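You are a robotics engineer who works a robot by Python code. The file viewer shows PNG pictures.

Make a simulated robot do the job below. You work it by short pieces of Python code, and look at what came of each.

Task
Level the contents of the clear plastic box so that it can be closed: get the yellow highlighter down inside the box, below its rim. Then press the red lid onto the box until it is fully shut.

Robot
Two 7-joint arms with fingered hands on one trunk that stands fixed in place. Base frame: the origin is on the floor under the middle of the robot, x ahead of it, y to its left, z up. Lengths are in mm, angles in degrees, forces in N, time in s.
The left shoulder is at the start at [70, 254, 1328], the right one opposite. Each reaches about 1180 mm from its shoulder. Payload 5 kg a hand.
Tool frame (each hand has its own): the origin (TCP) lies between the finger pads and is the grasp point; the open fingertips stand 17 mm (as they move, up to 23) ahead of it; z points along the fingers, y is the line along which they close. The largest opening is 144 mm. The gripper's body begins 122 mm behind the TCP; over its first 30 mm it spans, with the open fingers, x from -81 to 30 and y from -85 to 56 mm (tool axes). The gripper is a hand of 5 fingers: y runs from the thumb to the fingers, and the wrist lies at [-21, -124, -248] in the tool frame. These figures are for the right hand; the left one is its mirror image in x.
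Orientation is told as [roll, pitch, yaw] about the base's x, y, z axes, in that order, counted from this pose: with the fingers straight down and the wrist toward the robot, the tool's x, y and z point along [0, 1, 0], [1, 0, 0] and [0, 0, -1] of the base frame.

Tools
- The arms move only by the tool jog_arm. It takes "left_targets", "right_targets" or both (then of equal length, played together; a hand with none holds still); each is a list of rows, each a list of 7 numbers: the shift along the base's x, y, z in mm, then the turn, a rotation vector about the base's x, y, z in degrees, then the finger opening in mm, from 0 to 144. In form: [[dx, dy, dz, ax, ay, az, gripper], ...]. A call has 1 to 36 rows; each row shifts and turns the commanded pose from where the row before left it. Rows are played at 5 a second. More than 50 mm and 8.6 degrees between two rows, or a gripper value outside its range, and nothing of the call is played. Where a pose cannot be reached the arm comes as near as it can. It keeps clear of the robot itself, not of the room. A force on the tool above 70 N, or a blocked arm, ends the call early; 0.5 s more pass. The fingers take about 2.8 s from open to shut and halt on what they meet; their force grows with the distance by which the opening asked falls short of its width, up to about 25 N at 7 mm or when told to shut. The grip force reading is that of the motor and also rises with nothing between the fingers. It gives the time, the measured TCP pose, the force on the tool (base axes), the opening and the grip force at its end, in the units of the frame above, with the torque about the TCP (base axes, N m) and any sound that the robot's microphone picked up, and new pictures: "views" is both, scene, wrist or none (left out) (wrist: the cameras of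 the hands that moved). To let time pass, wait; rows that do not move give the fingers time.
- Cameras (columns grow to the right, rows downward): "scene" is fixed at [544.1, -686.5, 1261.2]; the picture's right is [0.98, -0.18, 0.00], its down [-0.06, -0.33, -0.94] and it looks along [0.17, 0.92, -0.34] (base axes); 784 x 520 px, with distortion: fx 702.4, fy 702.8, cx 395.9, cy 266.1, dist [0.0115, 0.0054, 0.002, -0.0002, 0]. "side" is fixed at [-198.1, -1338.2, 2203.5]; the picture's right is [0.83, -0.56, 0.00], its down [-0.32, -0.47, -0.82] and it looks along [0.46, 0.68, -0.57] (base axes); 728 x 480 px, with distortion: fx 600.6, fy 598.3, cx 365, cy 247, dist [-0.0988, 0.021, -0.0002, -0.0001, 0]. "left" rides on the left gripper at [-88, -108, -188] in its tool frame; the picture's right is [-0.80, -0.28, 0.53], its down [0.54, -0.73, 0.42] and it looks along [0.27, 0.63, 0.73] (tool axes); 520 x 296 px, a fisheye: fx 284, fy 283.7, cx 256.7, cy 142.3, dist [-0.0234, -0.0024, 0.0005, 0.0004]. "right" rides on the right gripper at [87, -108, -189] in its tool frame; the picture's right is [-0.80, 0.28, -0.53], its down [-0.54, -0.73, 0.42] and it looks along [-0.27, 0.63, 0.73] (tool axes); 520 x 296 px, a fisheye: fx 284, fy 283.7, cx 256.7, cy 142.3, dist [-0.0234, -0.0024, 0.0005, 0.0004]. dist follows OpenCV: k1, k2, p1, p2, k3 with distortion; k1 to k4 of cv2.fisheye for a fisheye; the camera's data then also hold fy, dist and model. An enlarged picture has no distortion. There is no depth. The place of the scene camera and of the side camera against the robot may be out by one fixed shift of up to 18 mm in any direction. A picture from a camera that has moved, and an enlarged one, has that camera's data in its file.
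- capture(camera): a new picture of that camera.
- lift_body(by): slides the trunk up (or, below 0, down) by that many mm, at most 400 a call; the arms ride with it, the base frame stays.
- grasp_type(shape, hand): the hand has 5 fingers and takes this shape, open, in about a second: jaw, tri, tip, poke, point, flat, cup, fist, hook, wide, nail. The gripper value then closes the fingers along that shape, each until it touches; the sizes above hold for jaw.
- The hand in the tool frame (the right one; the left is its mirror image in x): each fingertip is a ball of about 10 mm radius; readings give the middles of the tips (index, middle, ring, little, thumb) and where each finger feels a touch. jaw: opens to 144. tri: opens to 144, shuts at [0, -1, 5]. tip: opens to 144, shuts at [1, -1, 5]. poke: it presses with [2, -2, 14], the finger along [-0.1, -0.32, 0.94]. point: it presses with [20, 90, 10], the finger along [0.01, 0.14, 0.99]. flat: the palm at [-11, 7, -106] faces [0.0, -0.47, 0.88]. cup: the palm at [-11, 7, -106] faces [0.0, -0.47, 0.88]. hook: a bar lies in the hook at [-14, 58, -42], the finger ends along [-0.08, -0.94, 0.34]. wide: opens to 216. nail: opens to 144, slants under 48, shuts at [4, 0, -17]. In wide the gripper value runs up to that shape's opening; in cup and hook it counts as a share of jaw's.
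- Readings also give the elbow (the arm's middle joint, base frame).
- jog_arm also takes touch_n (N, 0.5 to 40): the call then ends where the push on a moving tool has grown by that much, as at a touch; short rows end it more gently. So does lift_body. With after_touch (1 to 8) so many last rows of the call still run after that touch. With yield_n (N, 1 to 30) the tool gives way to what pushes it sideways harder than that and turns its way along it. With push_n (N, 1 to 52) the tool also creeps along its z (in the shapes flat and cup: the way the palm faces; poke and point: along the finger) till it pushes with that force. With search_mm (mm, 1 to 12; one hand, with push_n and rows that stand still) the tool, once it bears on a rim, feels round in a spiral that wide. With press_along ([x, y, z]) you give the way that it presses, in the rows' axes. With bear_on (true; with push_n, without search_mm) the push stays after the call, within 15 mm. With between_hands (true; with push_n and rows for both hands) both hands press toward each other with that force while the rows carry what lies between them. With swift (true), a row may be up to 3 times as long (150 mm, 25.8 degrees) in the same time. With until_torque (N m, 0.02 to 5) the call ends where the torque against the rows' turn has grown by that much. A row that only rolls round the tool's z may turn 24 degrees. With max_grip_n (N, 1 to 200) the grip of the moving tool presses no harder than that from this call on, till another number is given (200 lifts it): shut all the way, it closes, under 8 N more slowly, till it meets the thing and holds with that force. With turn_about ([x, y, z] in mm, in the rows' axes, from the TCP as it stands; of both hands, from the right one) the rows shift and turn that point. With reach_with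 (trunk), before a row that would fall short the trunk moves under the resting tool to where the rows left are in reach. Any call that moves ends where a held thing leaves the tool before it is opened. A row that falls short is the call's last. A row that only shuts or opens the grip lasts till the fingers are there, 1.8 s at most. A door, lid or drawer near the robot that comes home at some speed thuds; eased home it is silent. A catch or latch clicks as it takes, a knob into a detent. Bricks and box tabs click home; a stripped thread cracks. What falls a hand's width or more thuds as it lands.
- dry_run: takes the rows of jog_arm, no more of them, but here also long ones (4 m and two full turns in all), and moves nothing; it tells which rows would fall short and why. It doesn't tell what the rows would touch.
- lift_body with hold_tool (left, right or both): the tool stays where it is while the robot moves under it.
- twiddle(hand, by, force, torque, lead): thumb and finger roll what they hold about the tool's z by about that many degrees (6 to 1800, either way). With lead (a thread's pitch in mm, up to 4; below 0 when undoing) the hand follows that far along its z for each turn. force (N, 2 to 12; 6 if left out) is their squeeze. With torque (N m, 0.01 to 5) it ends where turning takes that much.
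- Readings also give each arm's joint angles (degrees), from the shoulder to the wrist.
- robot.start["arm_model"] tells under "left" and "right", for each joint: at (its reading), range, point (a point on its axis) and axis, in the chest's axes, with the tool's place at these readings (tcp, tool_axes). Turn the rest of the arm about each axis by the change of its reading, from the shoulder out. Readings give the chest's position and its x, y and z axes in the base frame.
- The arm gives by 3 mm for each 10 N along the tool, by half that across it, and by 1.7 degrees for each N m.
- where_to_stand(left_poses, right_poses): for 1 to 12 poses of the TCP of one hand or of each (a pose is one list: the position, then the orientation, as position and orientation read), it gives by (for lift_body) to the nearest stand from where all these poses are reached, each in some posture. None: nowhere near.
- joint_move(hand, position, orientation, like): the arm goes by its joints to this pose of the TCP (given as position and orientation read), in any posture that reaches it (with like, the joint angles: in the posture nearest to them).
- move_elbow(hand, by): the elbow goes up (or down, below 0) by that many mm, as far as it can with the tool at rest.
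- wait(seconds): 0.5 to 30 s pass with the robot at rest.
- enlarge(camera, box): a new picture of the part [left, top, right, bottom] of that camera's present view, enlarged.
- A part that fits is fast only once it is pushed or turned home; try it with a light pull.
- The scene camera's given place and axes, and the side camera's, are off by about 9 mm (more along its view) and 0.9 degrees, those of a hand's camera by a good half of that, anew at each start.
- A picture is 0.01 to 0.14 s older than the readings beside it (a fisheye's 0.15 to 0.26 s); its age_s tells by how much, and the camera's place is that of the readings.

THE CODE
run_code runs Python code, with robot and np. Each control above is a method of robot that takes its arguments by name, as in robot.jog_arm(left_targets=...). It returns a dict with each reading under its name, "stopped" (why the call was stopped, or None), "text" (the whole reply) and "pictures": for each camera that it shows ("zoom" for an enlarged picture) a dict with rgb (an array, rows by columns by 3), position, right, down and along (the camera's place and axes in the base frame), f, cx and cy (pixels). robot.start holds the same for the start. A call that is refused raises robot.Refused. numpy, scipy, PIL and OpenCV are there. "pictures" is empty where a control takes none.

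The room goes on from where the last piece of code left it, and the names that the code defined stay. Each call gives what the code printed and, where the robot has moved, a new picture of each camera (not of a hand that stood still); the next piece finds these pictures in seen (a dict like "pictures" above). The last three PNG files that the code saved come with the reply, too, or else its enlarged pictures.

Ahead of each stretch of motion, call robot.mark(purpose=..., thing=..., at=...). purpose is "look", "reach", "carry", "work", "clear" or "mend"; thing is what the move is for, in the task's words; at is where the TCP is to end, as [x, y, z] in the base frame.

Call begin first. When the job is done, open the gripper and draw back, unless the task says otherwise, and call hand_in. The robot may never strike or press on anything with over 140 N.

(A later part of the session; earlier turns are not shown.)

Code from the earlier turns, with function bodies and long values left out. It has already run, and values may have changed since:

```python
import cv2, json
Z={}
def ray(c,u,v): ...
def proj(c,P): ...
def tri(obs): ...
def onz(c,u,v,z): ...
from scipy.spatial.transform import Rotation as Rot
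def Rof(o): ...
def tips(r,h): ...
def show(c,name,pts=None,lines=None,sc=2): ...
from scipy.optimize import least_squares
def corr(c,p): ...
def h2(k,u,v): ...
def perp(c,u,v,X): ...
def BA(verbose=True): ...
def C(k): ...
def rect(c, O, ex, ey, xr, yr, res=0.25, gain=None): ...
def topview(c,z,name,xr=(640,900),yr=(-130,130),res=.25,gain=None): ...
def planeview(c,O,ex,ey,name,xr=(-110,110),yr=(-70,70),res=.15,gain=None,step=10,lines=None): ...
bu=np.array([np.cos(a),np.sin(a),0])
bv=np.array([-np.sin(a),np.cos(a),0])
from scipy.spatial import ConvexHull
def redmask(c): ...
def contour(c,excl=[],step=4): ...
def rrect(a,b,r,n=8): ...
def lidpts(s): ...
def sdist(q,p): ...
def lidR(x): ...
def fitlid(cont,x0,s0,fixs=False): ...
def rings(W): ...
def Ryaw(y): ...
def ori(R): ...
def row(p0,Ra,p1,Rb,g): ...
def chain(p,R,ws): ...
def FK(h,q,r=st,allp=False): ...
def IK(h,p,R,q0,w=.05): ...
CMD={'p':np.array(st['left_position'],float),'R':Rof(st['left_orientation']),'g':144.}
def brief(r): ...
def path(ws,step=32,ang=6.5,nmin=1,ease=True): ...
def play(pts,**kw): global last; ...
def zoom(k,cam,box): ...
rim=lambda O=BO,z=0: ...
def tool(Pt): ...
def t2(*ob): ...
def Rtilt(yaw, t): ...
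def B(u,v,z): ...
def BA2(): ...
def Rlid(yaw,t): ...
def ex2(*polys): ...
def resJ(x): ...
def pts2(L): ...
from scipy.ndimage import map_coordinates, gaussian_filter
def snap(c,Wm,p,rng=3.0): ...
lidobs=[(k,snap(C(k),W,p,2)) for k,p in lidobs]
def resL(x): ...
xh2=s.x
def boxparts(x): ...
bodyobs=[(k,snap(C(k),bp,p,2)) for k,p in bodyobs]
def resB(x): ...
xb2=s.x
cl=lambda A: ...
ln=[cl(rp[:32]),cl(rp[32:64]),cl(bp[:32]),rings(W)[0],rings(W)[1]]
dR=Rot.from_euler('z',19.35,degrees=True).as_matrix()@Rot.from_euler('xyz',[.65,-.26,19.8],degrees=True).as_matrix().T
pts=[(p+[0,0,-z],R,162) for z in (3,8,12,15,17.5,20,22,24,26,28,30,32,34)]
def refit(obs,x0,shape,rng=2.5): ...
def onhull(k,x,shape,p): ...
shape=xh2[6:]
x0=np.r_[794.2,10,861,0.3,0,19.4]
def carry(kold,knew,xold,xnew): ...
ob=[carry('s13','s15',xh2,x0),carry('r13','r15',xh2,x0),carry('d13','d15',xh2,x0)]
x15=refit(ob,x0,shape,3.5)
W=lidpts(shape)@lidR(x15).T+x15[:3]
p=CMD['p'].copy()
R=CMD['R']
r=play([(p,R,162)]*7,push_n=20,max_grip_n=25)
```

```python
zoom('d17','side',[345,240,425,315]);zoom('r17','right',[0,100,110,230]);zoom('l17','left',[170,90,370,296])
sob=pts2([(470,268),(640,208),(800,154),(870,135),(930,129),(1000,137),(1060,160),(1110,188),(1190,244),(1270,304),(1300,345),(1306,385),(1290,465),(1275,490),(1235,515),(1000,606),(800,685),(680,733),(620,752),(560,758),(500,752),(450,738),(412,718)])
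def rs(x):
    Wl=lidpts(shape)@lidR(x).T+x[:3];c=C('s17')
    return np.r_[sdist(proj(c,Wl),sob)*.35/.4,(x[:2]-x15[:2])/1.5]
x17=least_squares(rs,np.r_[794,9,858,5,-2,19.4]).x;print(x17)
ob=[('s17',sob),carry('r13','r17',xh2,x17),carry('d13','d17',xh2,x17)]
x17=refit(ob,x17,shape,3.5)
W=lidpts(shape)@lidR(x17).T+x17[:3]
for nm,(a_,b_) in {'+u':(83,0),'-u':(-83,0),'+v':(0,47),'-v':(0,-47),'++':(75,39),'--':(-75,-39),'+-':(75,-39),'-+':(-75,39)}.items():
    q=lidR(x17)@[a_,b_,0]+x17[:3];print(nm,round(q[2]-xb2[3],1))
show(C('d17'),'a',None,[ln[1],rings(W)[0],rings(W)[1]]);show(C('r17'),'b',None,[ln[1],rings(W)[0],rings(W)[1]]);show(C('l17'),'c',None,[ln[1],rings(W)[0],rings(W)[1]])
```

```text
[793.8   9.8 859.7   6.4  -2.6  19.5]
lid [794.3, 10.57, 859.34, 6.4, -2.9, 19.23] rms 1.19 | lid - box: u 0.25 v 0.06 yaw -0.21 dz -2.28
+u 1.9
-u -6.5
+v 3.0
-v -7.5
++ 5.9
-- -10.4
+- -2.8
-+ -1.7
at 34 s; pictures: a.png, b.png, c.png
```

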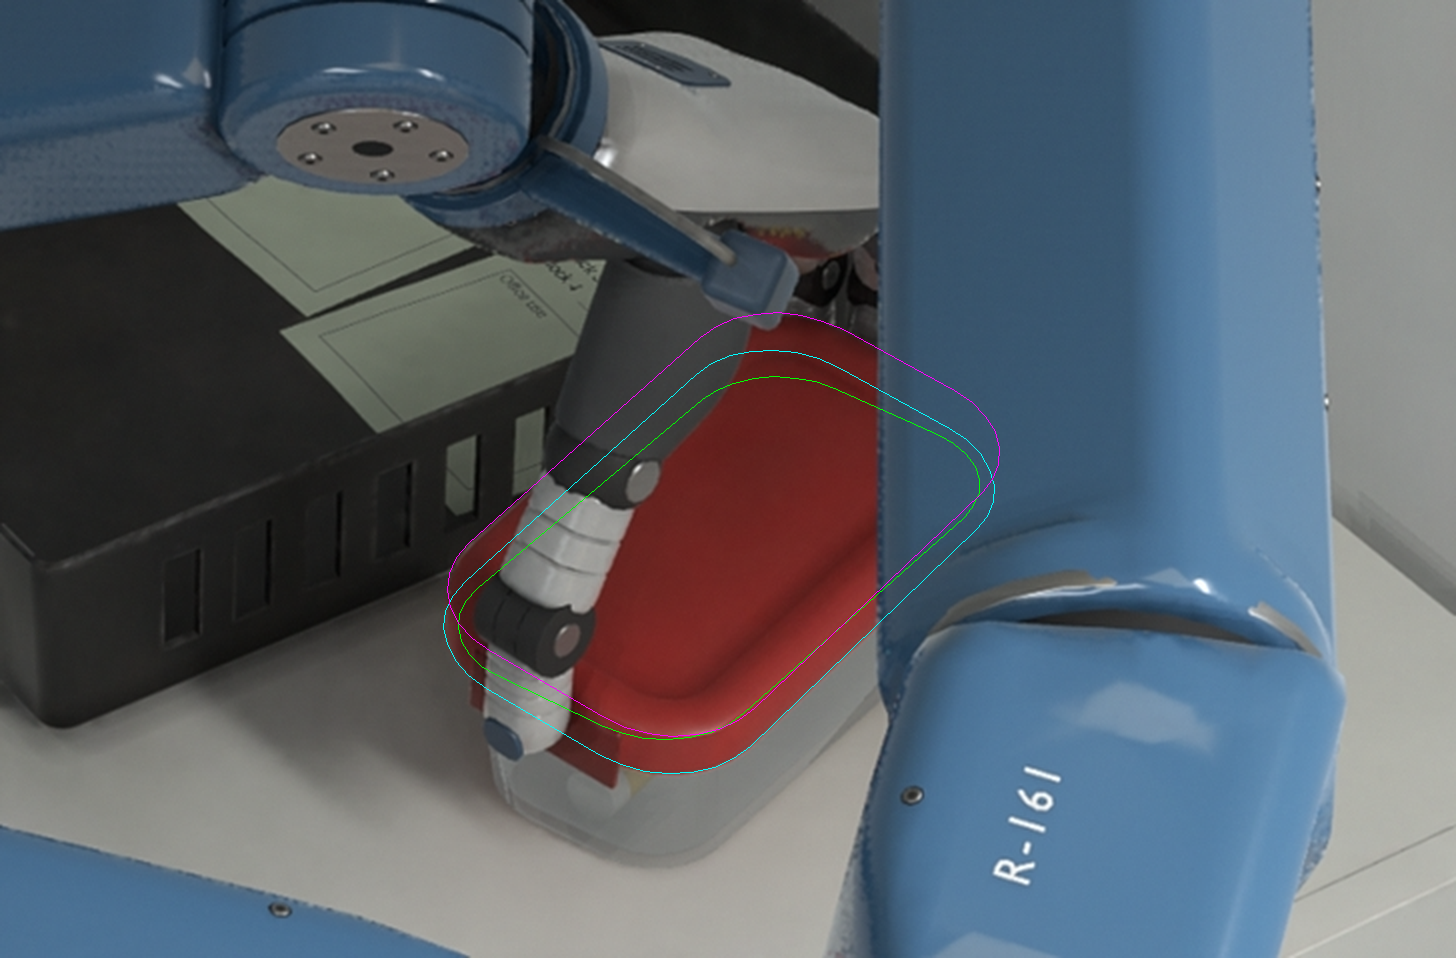

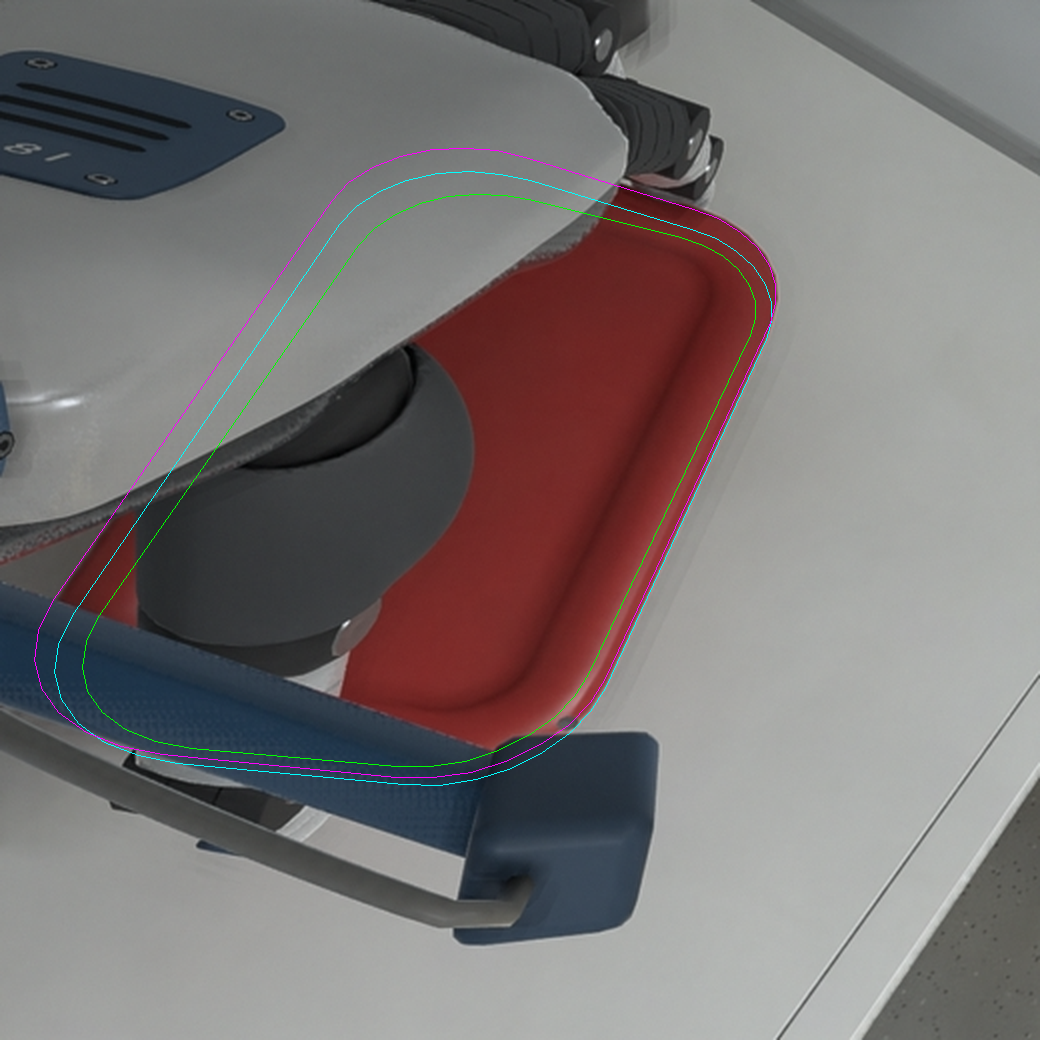

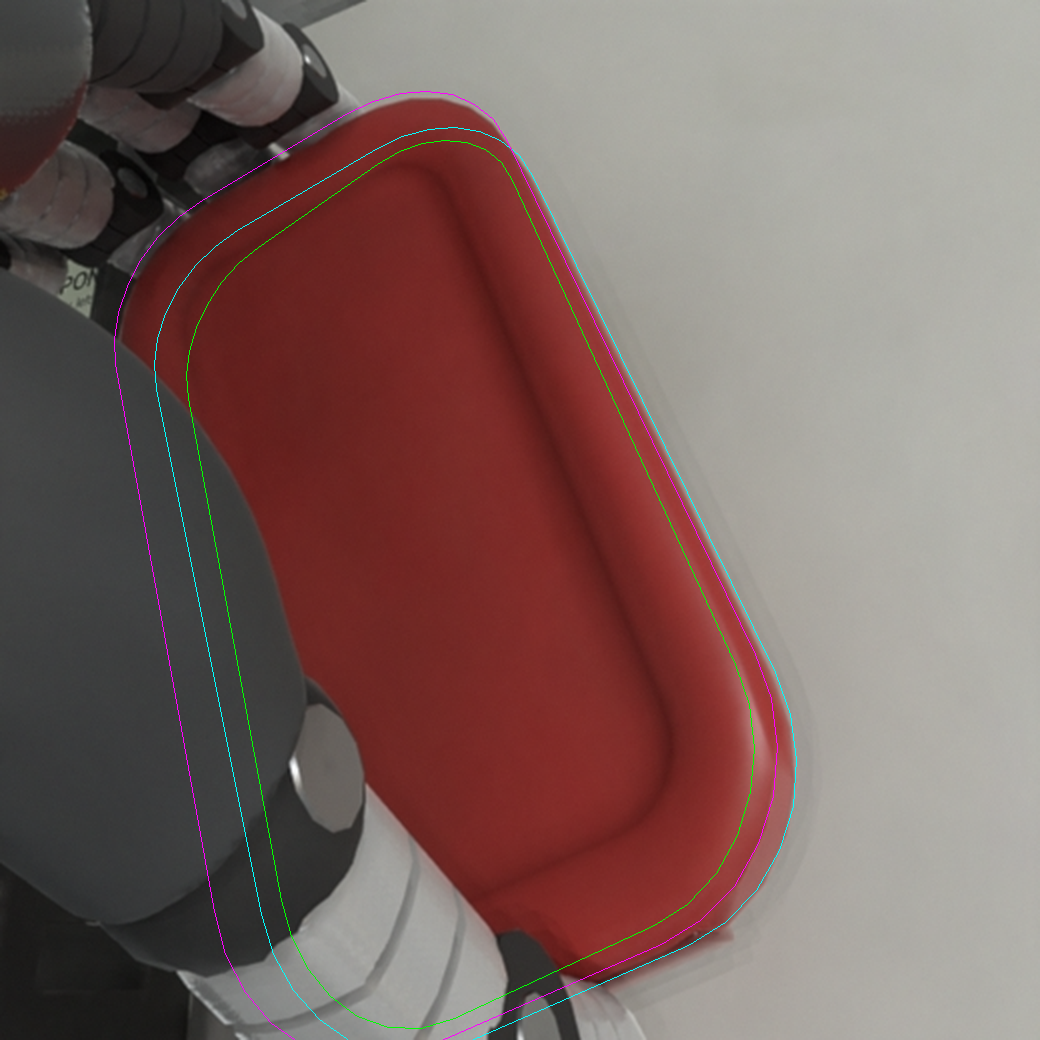

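```python
r=robot.wait(seconds=0.5);last=r;print(r['text'])
```

```text
time_s: 34.1
left_position: [794.0, 7.2, 862.0]
left_orientation: [-0.7, -0.7, 18.4]
left_wrist_force: [-5.2, -0.7, 18.2]
left_mean force: [-4.48, -1.43, 17.8]
left_moment: [0.07, -0.26, -0.07]
left_grip_width: 166.4
left_gripper_force: 18.0
left_shape: wide
left_fingertips: [[-7.9, 95.1, -3.0], [14.9, 94.0, -2.4], [39.3, 88.3, -3.4], [60.8, 84.9, -29.6], [-0.3, -91.9, -3.6]]
left_touch: [[-9.1, 86.2, -13.5], [14.9, 87.4, -2.8], -, -, [-0.8, -82.6, -5.5]]
left_joint angles: [38.8, 8.3, -45.9, 90.9, 0.0, -94.1, 60.7]
left_elbow: [381.6, 295.6, 979.8]
right_position: [793.6, -253.2, 1119.6]
right_orientation: [0.2, 0.1, 0.0]
right_wrist_force: [1.0, 0.7, 0.0]
right_mean force: [0.42, -0.13, -0.12]
right_moment: [0.02, 0.02, 0.03]
right_grip_width: 143.6
right_gripper_force: 0.0
right_shape: jaw
right_fingertips: [[8.7, 80.9, 4.6], [-15.9, 81.8, 6.1], [-39.5, 83.1, -0.6], [-61.0, 79.8, -26.1], [-0.6, -83.3, 2.8]]
right_joint angles: [73.9, 49.2, -63.5, 106.4, -125.7, 83.4, -128.7]
right_elbow: [391.9, -586.9, 1254.2]
trunk travel left (down, up): [-426.0, 514.0]
chest position: [5.8, -1.8, 1328.2]
chest axes: [[1.0, -0.0001, -0.004], [0.0001, 1.0, 0.0017], [0.004, -0.0017, 1.0]]
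at 34 s; pictures: scene, side
```

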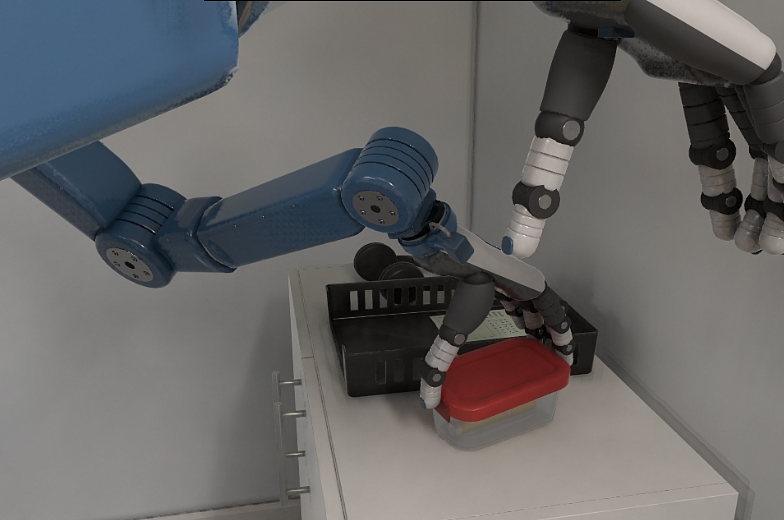

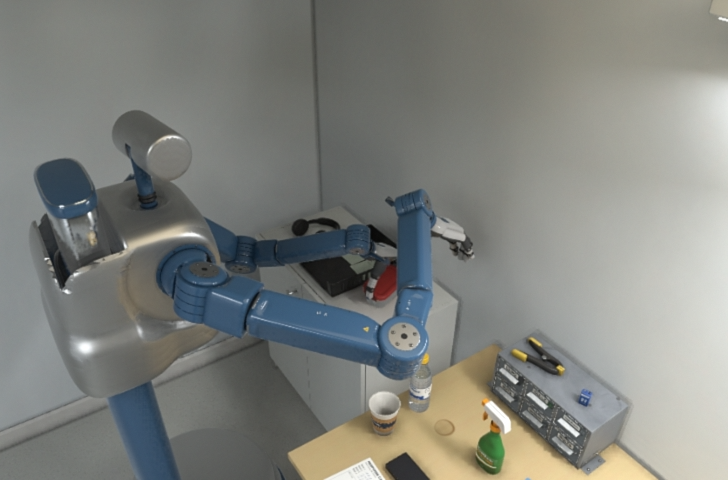

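```python
def rel(rows,**kw):
    global last
    r=robot.jog_arm(left_targets=[[float(a) for a in x] for x in rows],**kw);last=r
    CMD.update(p=np.array(r['left_position'],float),R=Rof(r['left_orientation']),g=rows[-1][6])
    print('\n'.join(l for l in r['text'].split('\n') if not l.startswith(('right_','trunk','chest p','left_joint','left_elbow','left joints'))));return r
def rw(u=0,v=0,z=0,roll=0,pitch=0,yaw=0,g=162): return list(np.r_[u*bu+v*bv+[0,0,z],roll*bu+pitch*bv+[0,0,yaw],g])
robot.mark(purpose='mend',thing='red lid',at=[794.5,8.,865.])
r=rel([rw(z=3),rw(z=3,roll=-.5),rw(z=2,roll=-1.5,pitch=.4),rw(z=1.5,roll=-2,pitch=.6),rw()])
def measure(tag,x0,pic=True):
    zoom('s'+tag,'scene',[410,320,590,460]);zoom('d'+tag,'side',[345,240,425,315]);zoom('r'+tag,'right',[0,100,110,230])
    # coarse fit on the scene's red outline, then fine on edges
    c=C('s'+tag);p=contour(Z['s'+tag],ex2([(100,0),(480,0),(480,560),(440,600),(440,900),(100,900)]),step=5)
    def rs(x):
        Wl=lidpts(shape)@lidR(x).T+x[:3]
        return np.r_[(sdist(proj(c,Wl),p)+1)*.35/.4,(x[:2]-x0[:2])/.7]
    x=least_squares(rs,x0,loss='cauchy').x
    for it in range(2):
        x=refit([carry('s13','s'+tag,xh2,x),carry('r13','r'+tag,xh2,x),carry('d13','d'+tag,xh2,x)],x,shape,3.)
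    print({nm:round(float((lidR(x)@[a_,b_,0]+x[:3])[2]-xb2[3]),1) for nm,(a_,b_) in {'++':(75,39),'--':(-75,-39),'+-':(75,-39),'-+':(-75,39)}.items()})
    Wl=lidpts(shape)@lidR(x).T+x[:3]
    if pic: show(c,'a',None,[rings(Wl)[0],rings(Wl)[1],ln[2]])
    return x
x18=measure('18',np.r_[794.3,10.5,862,2,-1,19.3])
```

```text
time_s: 35.6
left_position: [794.1, 7.7, 865.9]
left_orientation: [-4.8, 0.6, 18.4]
left_wrist_force: [0.2, 0.1, 2.2]
left_moment: [0.04, -0.2, -0.01]
left_grip_width: 166.9
left_gripper_force: 17.1
left_shape: wide
left_fingertips: [[-8.4, 94.9, -3.9], [15.5, 94.9, -2.2], [39.3, 88.3, -3.4], [60.8, 84.9, -29.6], [-0.8, -91.0, -3.1]]
left_touch: [[-10.2, 86.7, -12.6], [14.3, 86.8, -1.2], -, -, [0.0, -82.9, -4.3]]
chest axes: [[1.0, 0.0001, -0.0058], [-0.0001, 1.0, 0.0015], [0.0058, -0.0015, 1.0]]
lid [796.87, 15.22, 857.76, 2.69, -1.65, 19.06] rms 1.58 | lid - box: u 4.20 v 3.62 yaw -0.38 dz -3.86
lid [796.36, 13.6, 858.63, 2.47, -1.67, 18.95] rms 1.51 | lid - box: u 3.19 v 2.26 yaw -0.49 dz -2.99
{'++': 0.9, '--': -6.9, '+-': -2.5, '-+': -3.5}
at 36 s; pictures: scene, left, side, a.png
```

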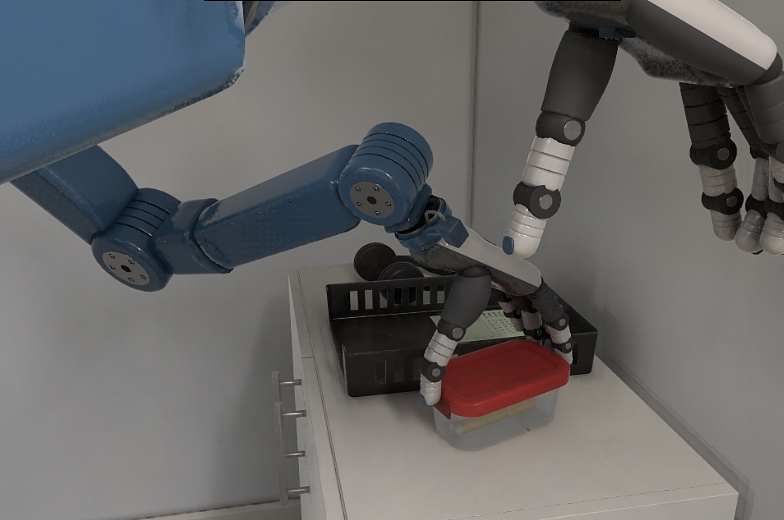

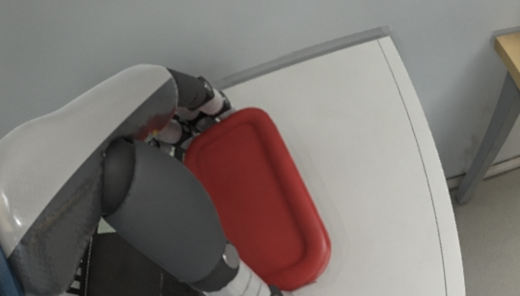

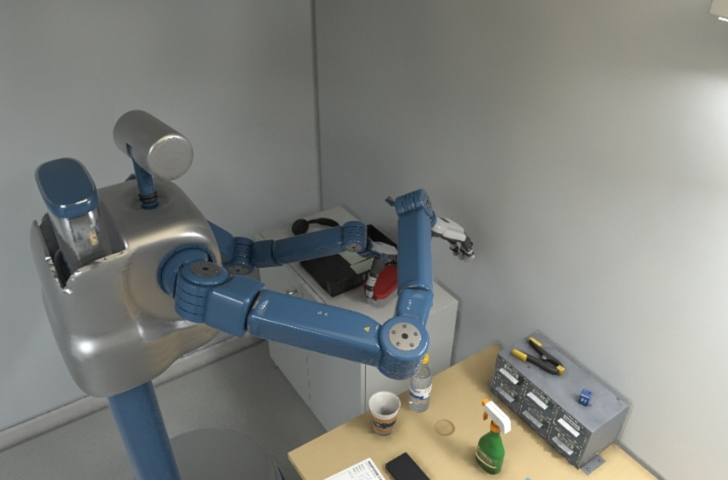

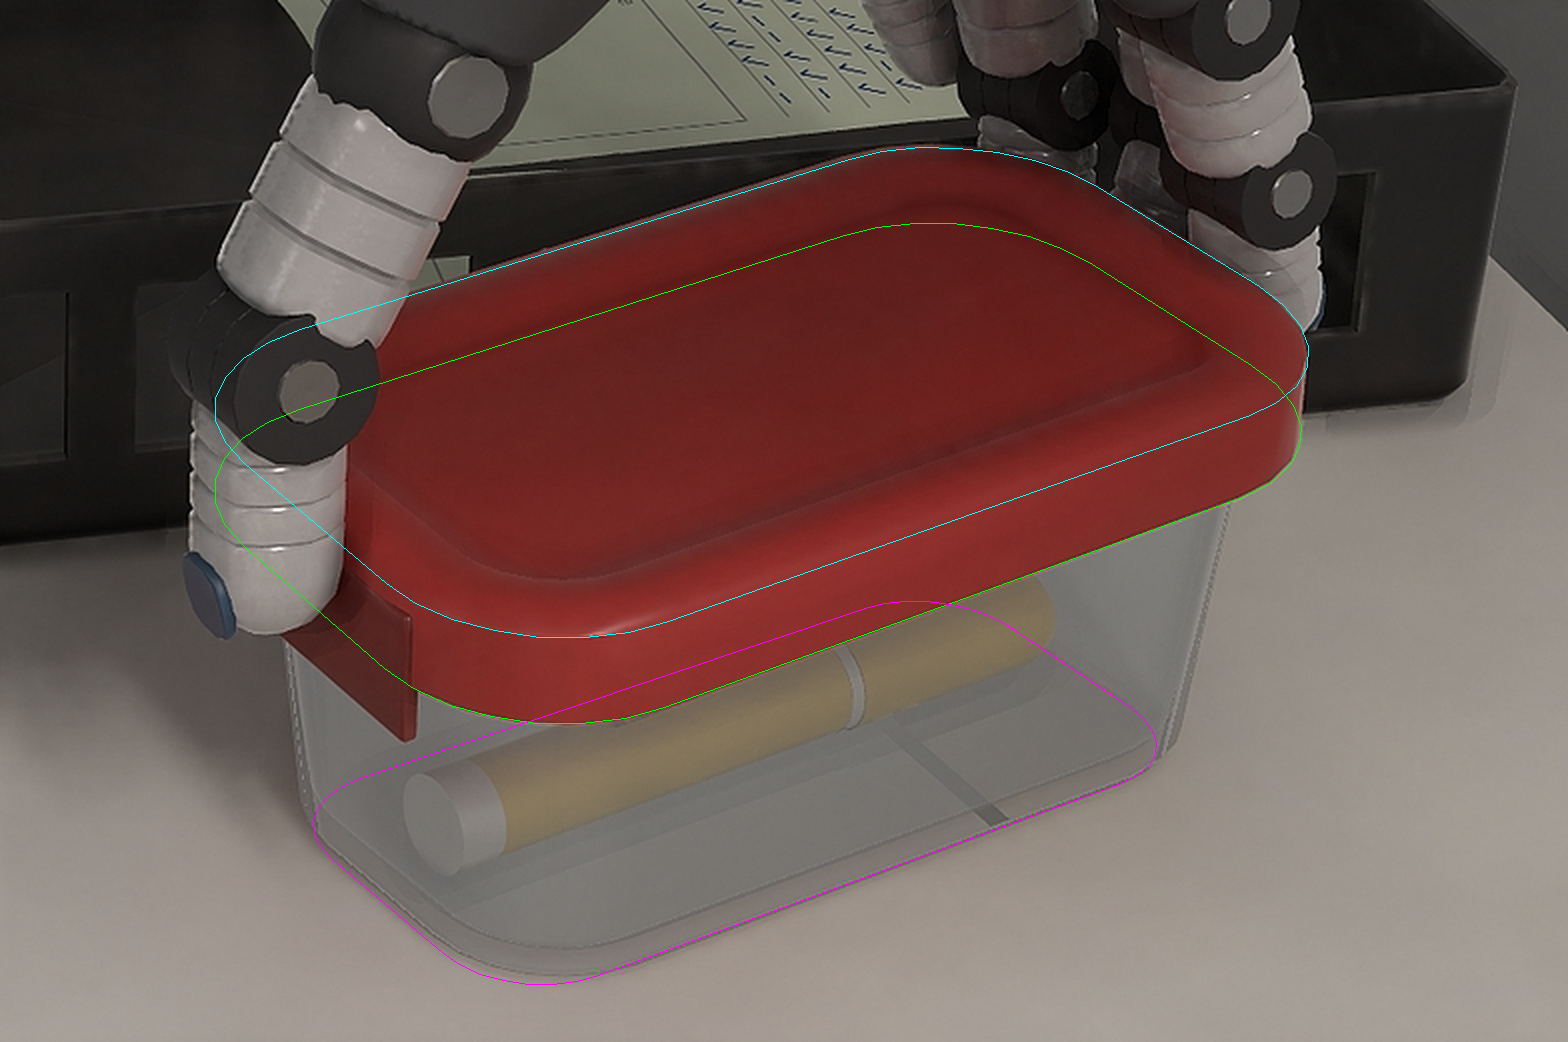

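```python
def lidfit(tag,x0,it=3):
    x=np.array(x0,float)
    for i in range(it):
        x=refit([carry('s13','s'+tag,xh2,x),carry('r13','r'+tag,xh2,x),carry('d13','d'+tag,xh2,x)],x,shape,4. if i==0 else 2.5)
    print({nm:round(float((lidR(x)@[a_,b_,0]+x[:3])[2]-xb2[3]),1) for nm,(a_,b_) in {'++':(75,39),'--':(-75,-39),'+-':(75,-39),'-+':(-75,39)}.items()})
    return x
def boxshift(tag,ref='s13'):
    # shift of the box from its lower outline in the scene picture
    rp,bp=boxparts(xb2);p=dict(bodyobs)['s13'];p=p[p[:,1]>345]
    p0=snap(C(ref),bp,p,2);c=C('s'+tag)
    g0=cv2.GaussianBlur(Z[ref]['rgb'].astype(np.float32).mean(2),(0,0),1);g1=cv2.GaussianBlur(Z['s'+tag]['rgb'].astype(np.float32).mean(2),(0,0),1)
    q=proj(c,bp);E=ConvexHull(q).equations;ds=[];ns=[]
    for a in p0:
        nn=E[np.argmax(E[:,:2]@a+E[:,2])][:2];tt=np.array([-nn[1],nn[0]]);s=np.arange(-7,7.01,.25)
        def prof(g,d):
            G=a+(s+d)[:,None,None]*nn+np.arange(-4,4.1)[None,:,None]*tt
            v=np.gradient(map_coordinates(g,[G[...,1],G[...,0]],order=1).mean(1));return (v-v.mean())/v.std()
        dd=np.arange(-9,9.01,.25);r0=prof(g0,0);ds.append(dd[np.argmax([r0@prof(g1,d) for d in dd])]);ns.append(nn)
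    ds=np.array(ds);base=sdist(q,p0);p1=p0+np.array(ns)*ds[:,None]
    def rs(y):
        x=xb2.copy();x[:3]+=y;return np.r_[sdist(proj(c,boxparts(x)[1]),p1)-base,y*[.05,.05,.2]]
    y=least_squares(rs,np.zeros(3),loss='soft_l1',f_scale=.4).x;y3=np.r_[y[:2],0]
    print('box shift u %.2f v %.2f yaw %.2f'%(y3@bu,y3@bv,y[2]),ds.tolist());return y
x18=lidfit('18',[795,10.7,860.5,2.7,-1.5,19.2]);y18=boxshift('18')
W=lidpts(shape)@lidR(x18).T+x18[:3]
show(C('d18'),'a',None,[rings(W)[0],rings(W)[1]]);show(C('r18'),'b',None,[rings(W)[0],rings(W)[1]]);show(C('s18'),'c',None,[rings(W)[0],rings(W)[1]])
```

```text
lid [795.32, 10.43, 860.51, 2.22, -1.35, 19.66] rms 1.0 | lid - box: u 1.17 v -0.40 yaw 0.22 dz -1.11
lid [795.09, 10.29, 860.56, 2.21, -1.43, 19.55] rms 0.9 | lid - box: u 0.91 v -0.46 yaw 0.11 dz -1.06
lid [795.09, 10.29, 860.56, 2.2, -1.44, 19.52] rms 0.99 | lid - box: u 0.91 v -0.46 yaw 0.08 dz -1.06
{'++': 2.3, '--': -4.4, '+-': -0.7, '-+': -1.5}
box shift u 1.37 v -0.16 yaw 0.48 [-3.25, -3.5, -3.5, -1.5, -0.5, 1.25, 1.0, 0.25, -0.5, 1.75, -4.5, 2.25]
at 36 s; pictures: a.png, b.png, c.png
```

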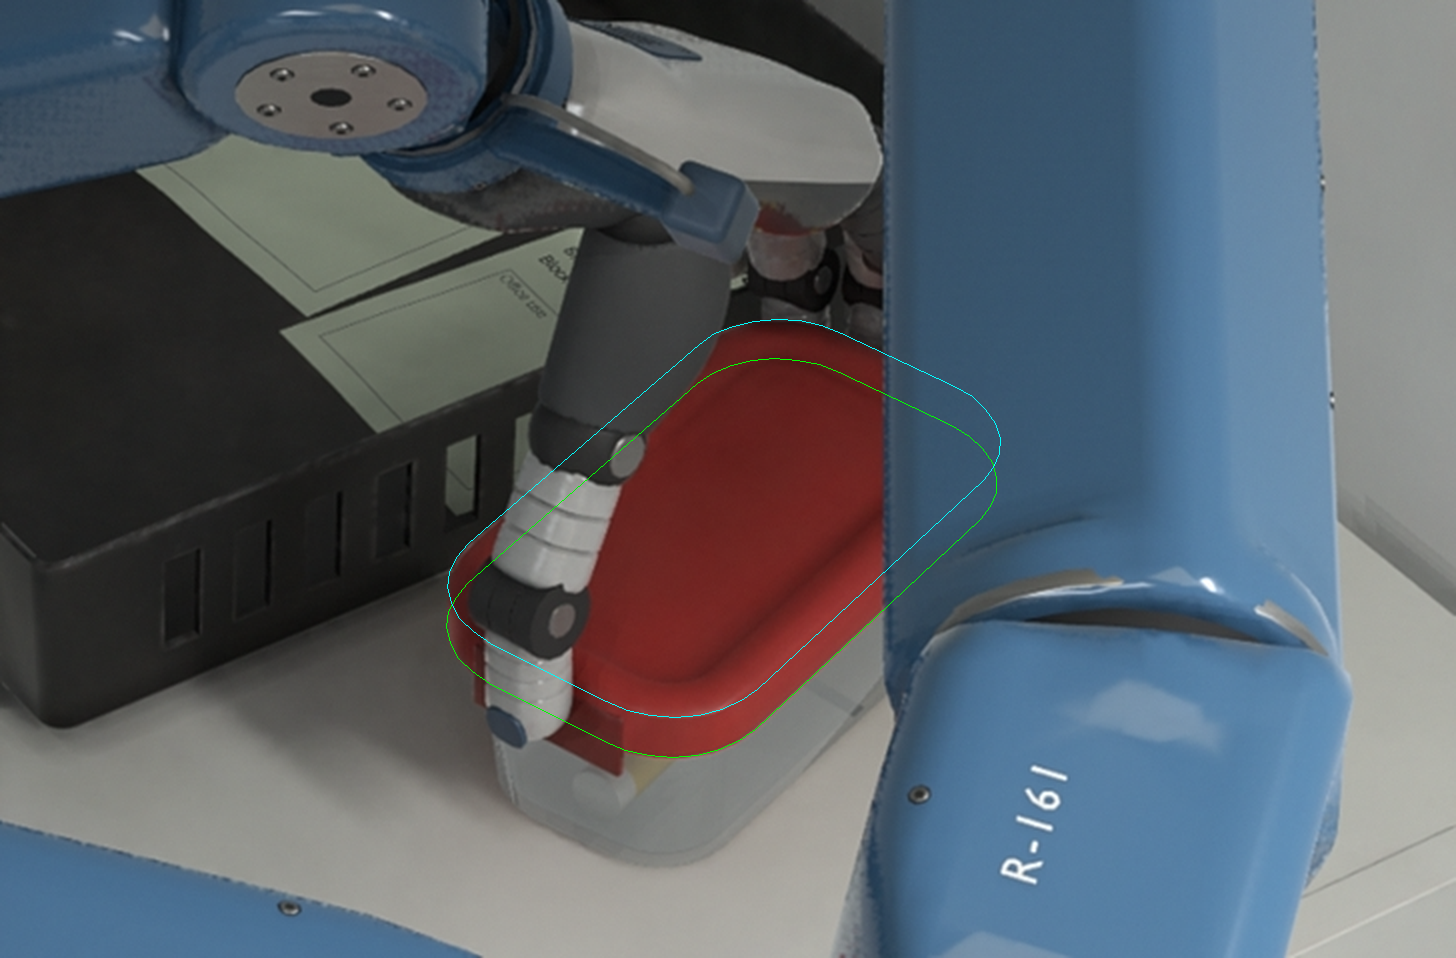

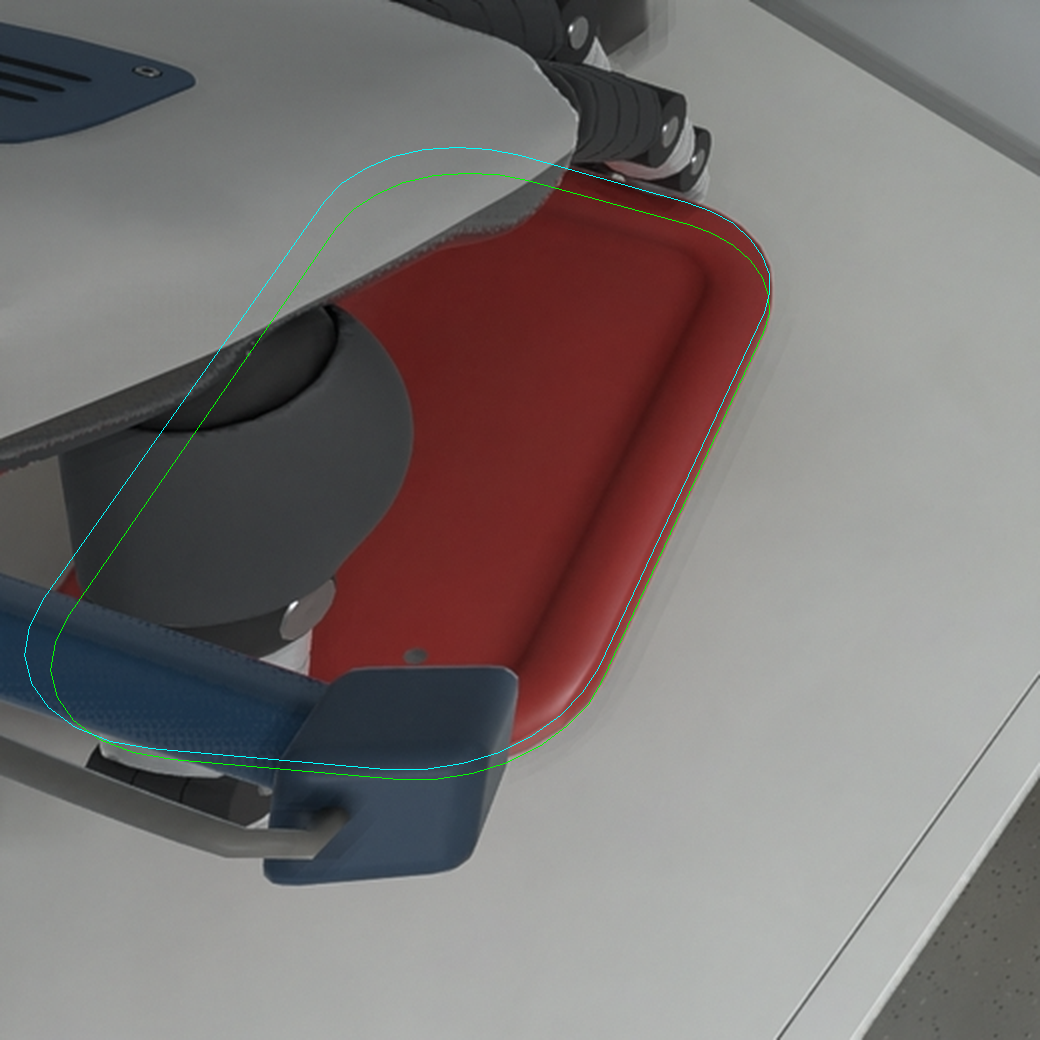

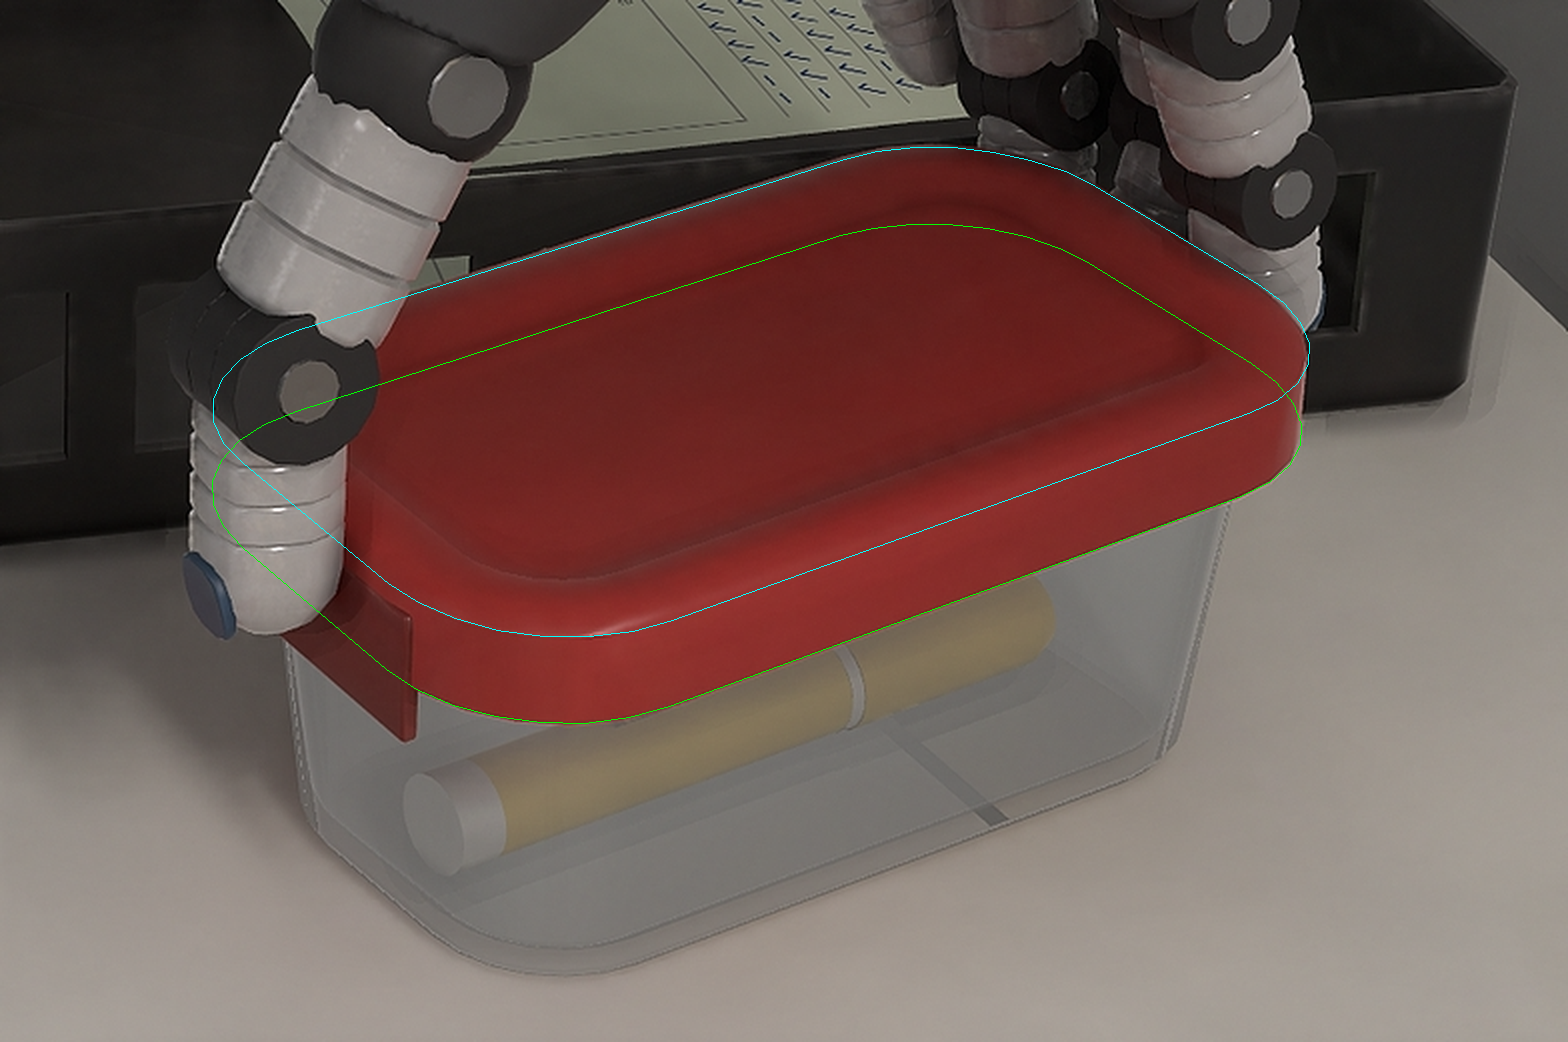

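```python
robot.mark(purpose='mend',thing='red lid',at=[796.,10.5,867.])
r=rel([rw(z=2.2),rw(u=1.2,v=1),rw(u=1.3,v=1),rw()])
def grab(tag):
    zoom('s'+tag,'scene',[410,320,590,460]);zoom('d'+tag,'side',[345,240,425,315]);zoom('r'+tag,'right',[0,100,110,230])
grab('19')
x19=lidfit('19',x18+np.r_[2.5*bu+2*bv+[0,0,1.3],0,0,0]);y19=boxshift('19')
W=lidpts(shape)@lidR(x19).T+x19[:3]
show(C('s19'),'c',None,[rings(W)[0],rings(W)[1]])
```

```text
time_s: 36.9
left_position: [795.3, 10.3, 863.7]
left_orientation: [-4.7, 1.0, 18.4]
left_wrist_force: [0.5, 0.8, -0.2]
left_moment: [0.0, 0.0, 0.0]
left_grip_width: 166.3
left_gripper_force: 15.4
left_shape: wide
left_fingertips: [[-8.4, 94.9, -3.9], [15.5, 94.9, -2.2], [39.3, 88.3, -3.4], [60.8, 84.9, -29.6], [-0.5, -91.2, -2.8]]
left_touch: [[-9.3, 87.0, -12.0], [14.1, 86.2, -1.0], -, -, [0.1, -83.3, -3.9]]
chest axes: [[1.0, 0.0, -0.006], [0.0, 1.0, 0.0015], [0.006, -0.0015, 1.0]]
lid [796.28, 12.02, 861.48, 2.73, -1.25, 19.61] rms 1.79 | lid - box: u 2.59 v 0.79 yaw 0.17 dz -0.15
lid [796.17, 12.06, 861.11, 3.17, -0.89, 19.61] rms 0.91 | lid - box: u 2.51 v 0.87 yaw 0.17 dz -0.51
lid [796.11, 12.03, 861.1, 3.35, -0.78, 19.6] rms 0.95 | lid - box: u 2.44 v 0.85 yaw 0.16 dz -0.53
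{'++': 2.8, '--': -3.8, '+-': -1.8, '-+': 0.7}
box shift u 2.25 v 0.59 yaw 0.12 [-5.75, -5.5, -5.25, -4.0, -2.75, -1.25, -1.0, -1.0, -1.0, -1.5, -5.5, 3.25]
at 37 s; pictures: scene, side, c.png
```

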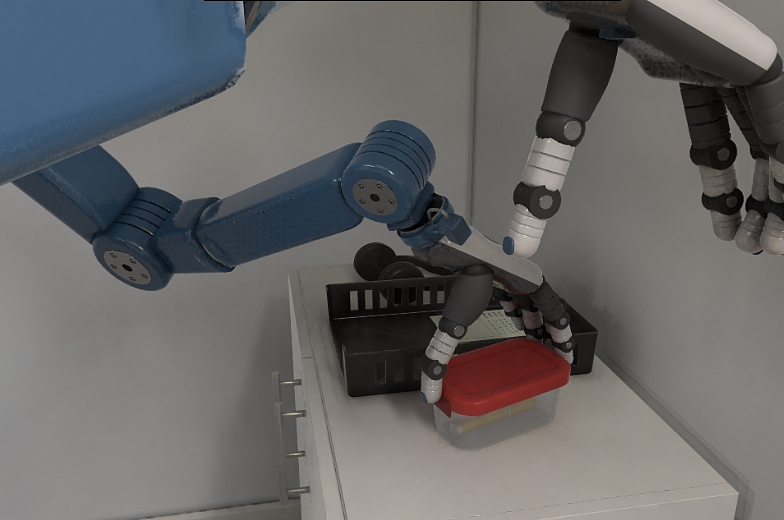

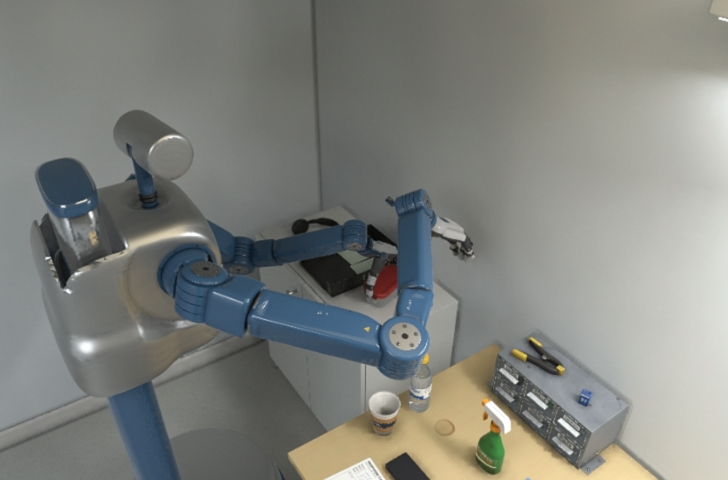

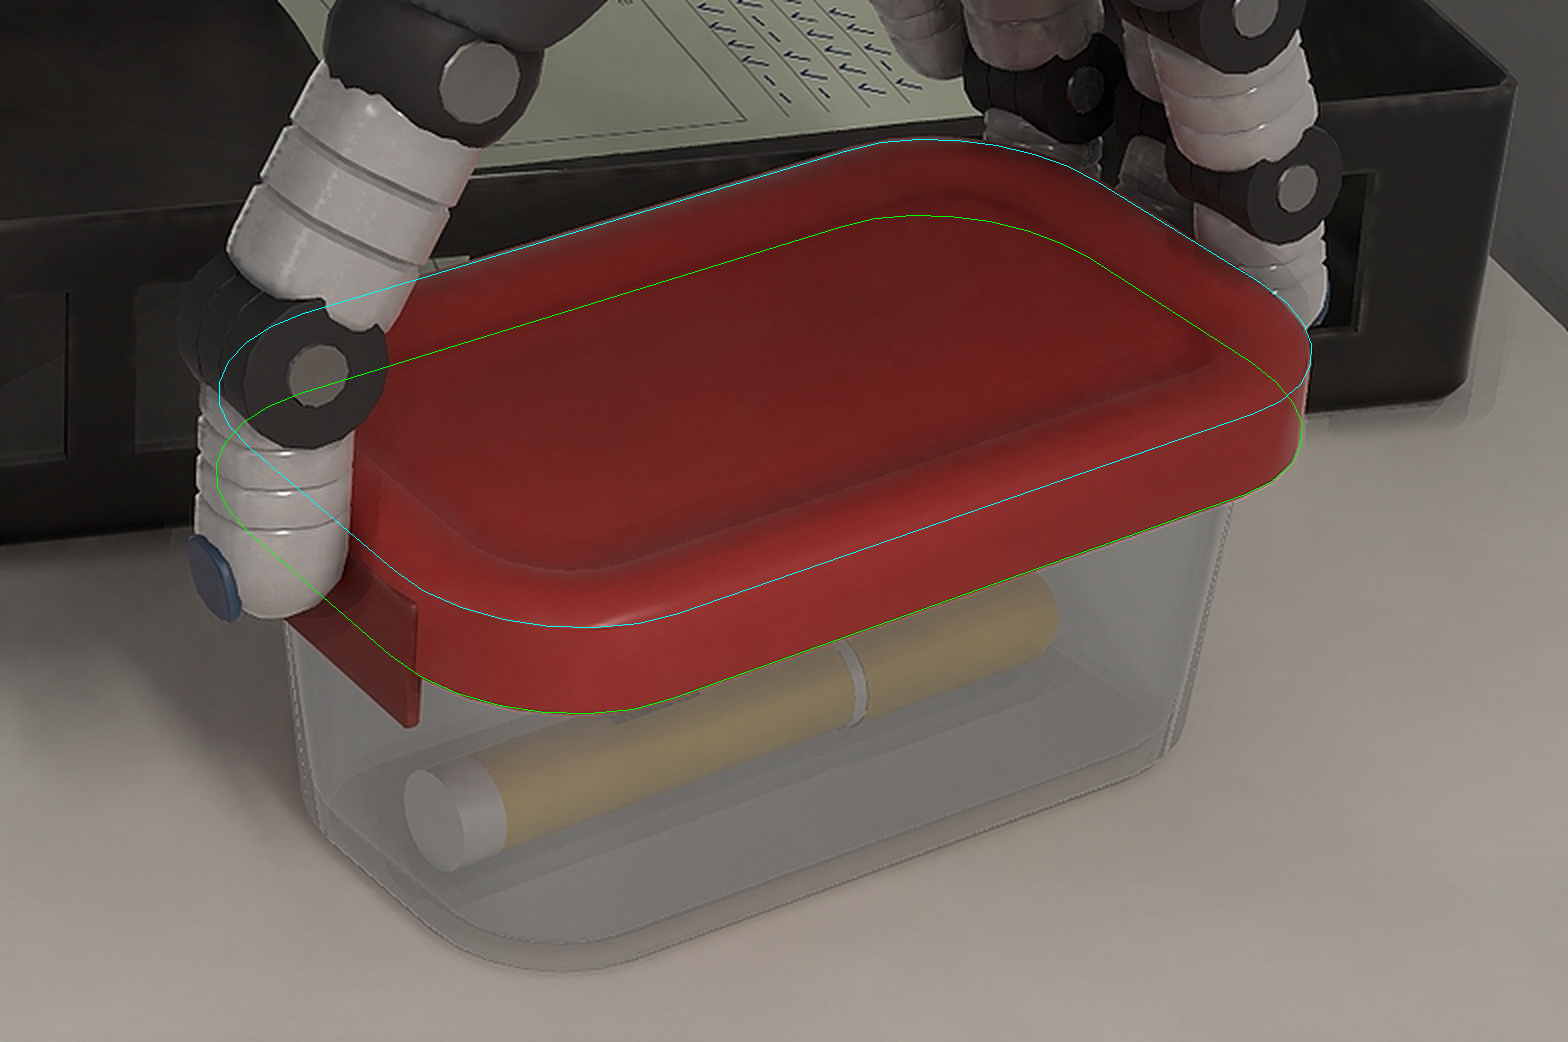

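```python
robot.mark(purpose='work',thing='red lid',at=[796.,11.,855.])
r=rel([rw(u=.3,v=.3,z=-1.3,roll=-1,pitch=.3),rw(u=.2,v=.3,z=-1.3,roll=-1,pitch=.3),rw(z=-1.4,roll=-1,pitch=.3)]+[rw(z=-1.5)]*8,touch_n=5)
grab('20')
show(C('s20'),'c',None,[rings(W)[0],rings(W)[1]])
```

```text
time_s: 39.5
left_position: [795.3, 13.3, 857.1]
left_orientation: [-7.4, 2.1, 18.3]
left_wrist_force: [-0.8, -0.2, 0.4]
left_moment: [-0.03, 0.02, -0.02]
left_grip_width: 166.2
left_gripper_force: 15.1
left_shape: wide
left_fingertips: [[-9.0, 94.8, -3.4], [15.5, 94.9, -2.5], [39.3, 88.3, -3.4], [60.8, 84.9, -29.6], [-0.5, -92.2, -3.0]]
left_touch: [[-8.9, 85.4, -11.2], [15.3, 85.7, -0.4], -, -, [0.0, -83.7, -4.1]]
chest axes: [[1.0, 0.0, -0.0058], [0.0, 1.0, 0.0014], [0.0058, -0.0014, 1.0]]
stopped in row 10 (left hand): the force on the tool changed by as much as was asked; the commanded pose now lies on the row's line, as far along as the tool got
at 39 s; pictures: scene, left, side, c.png
```

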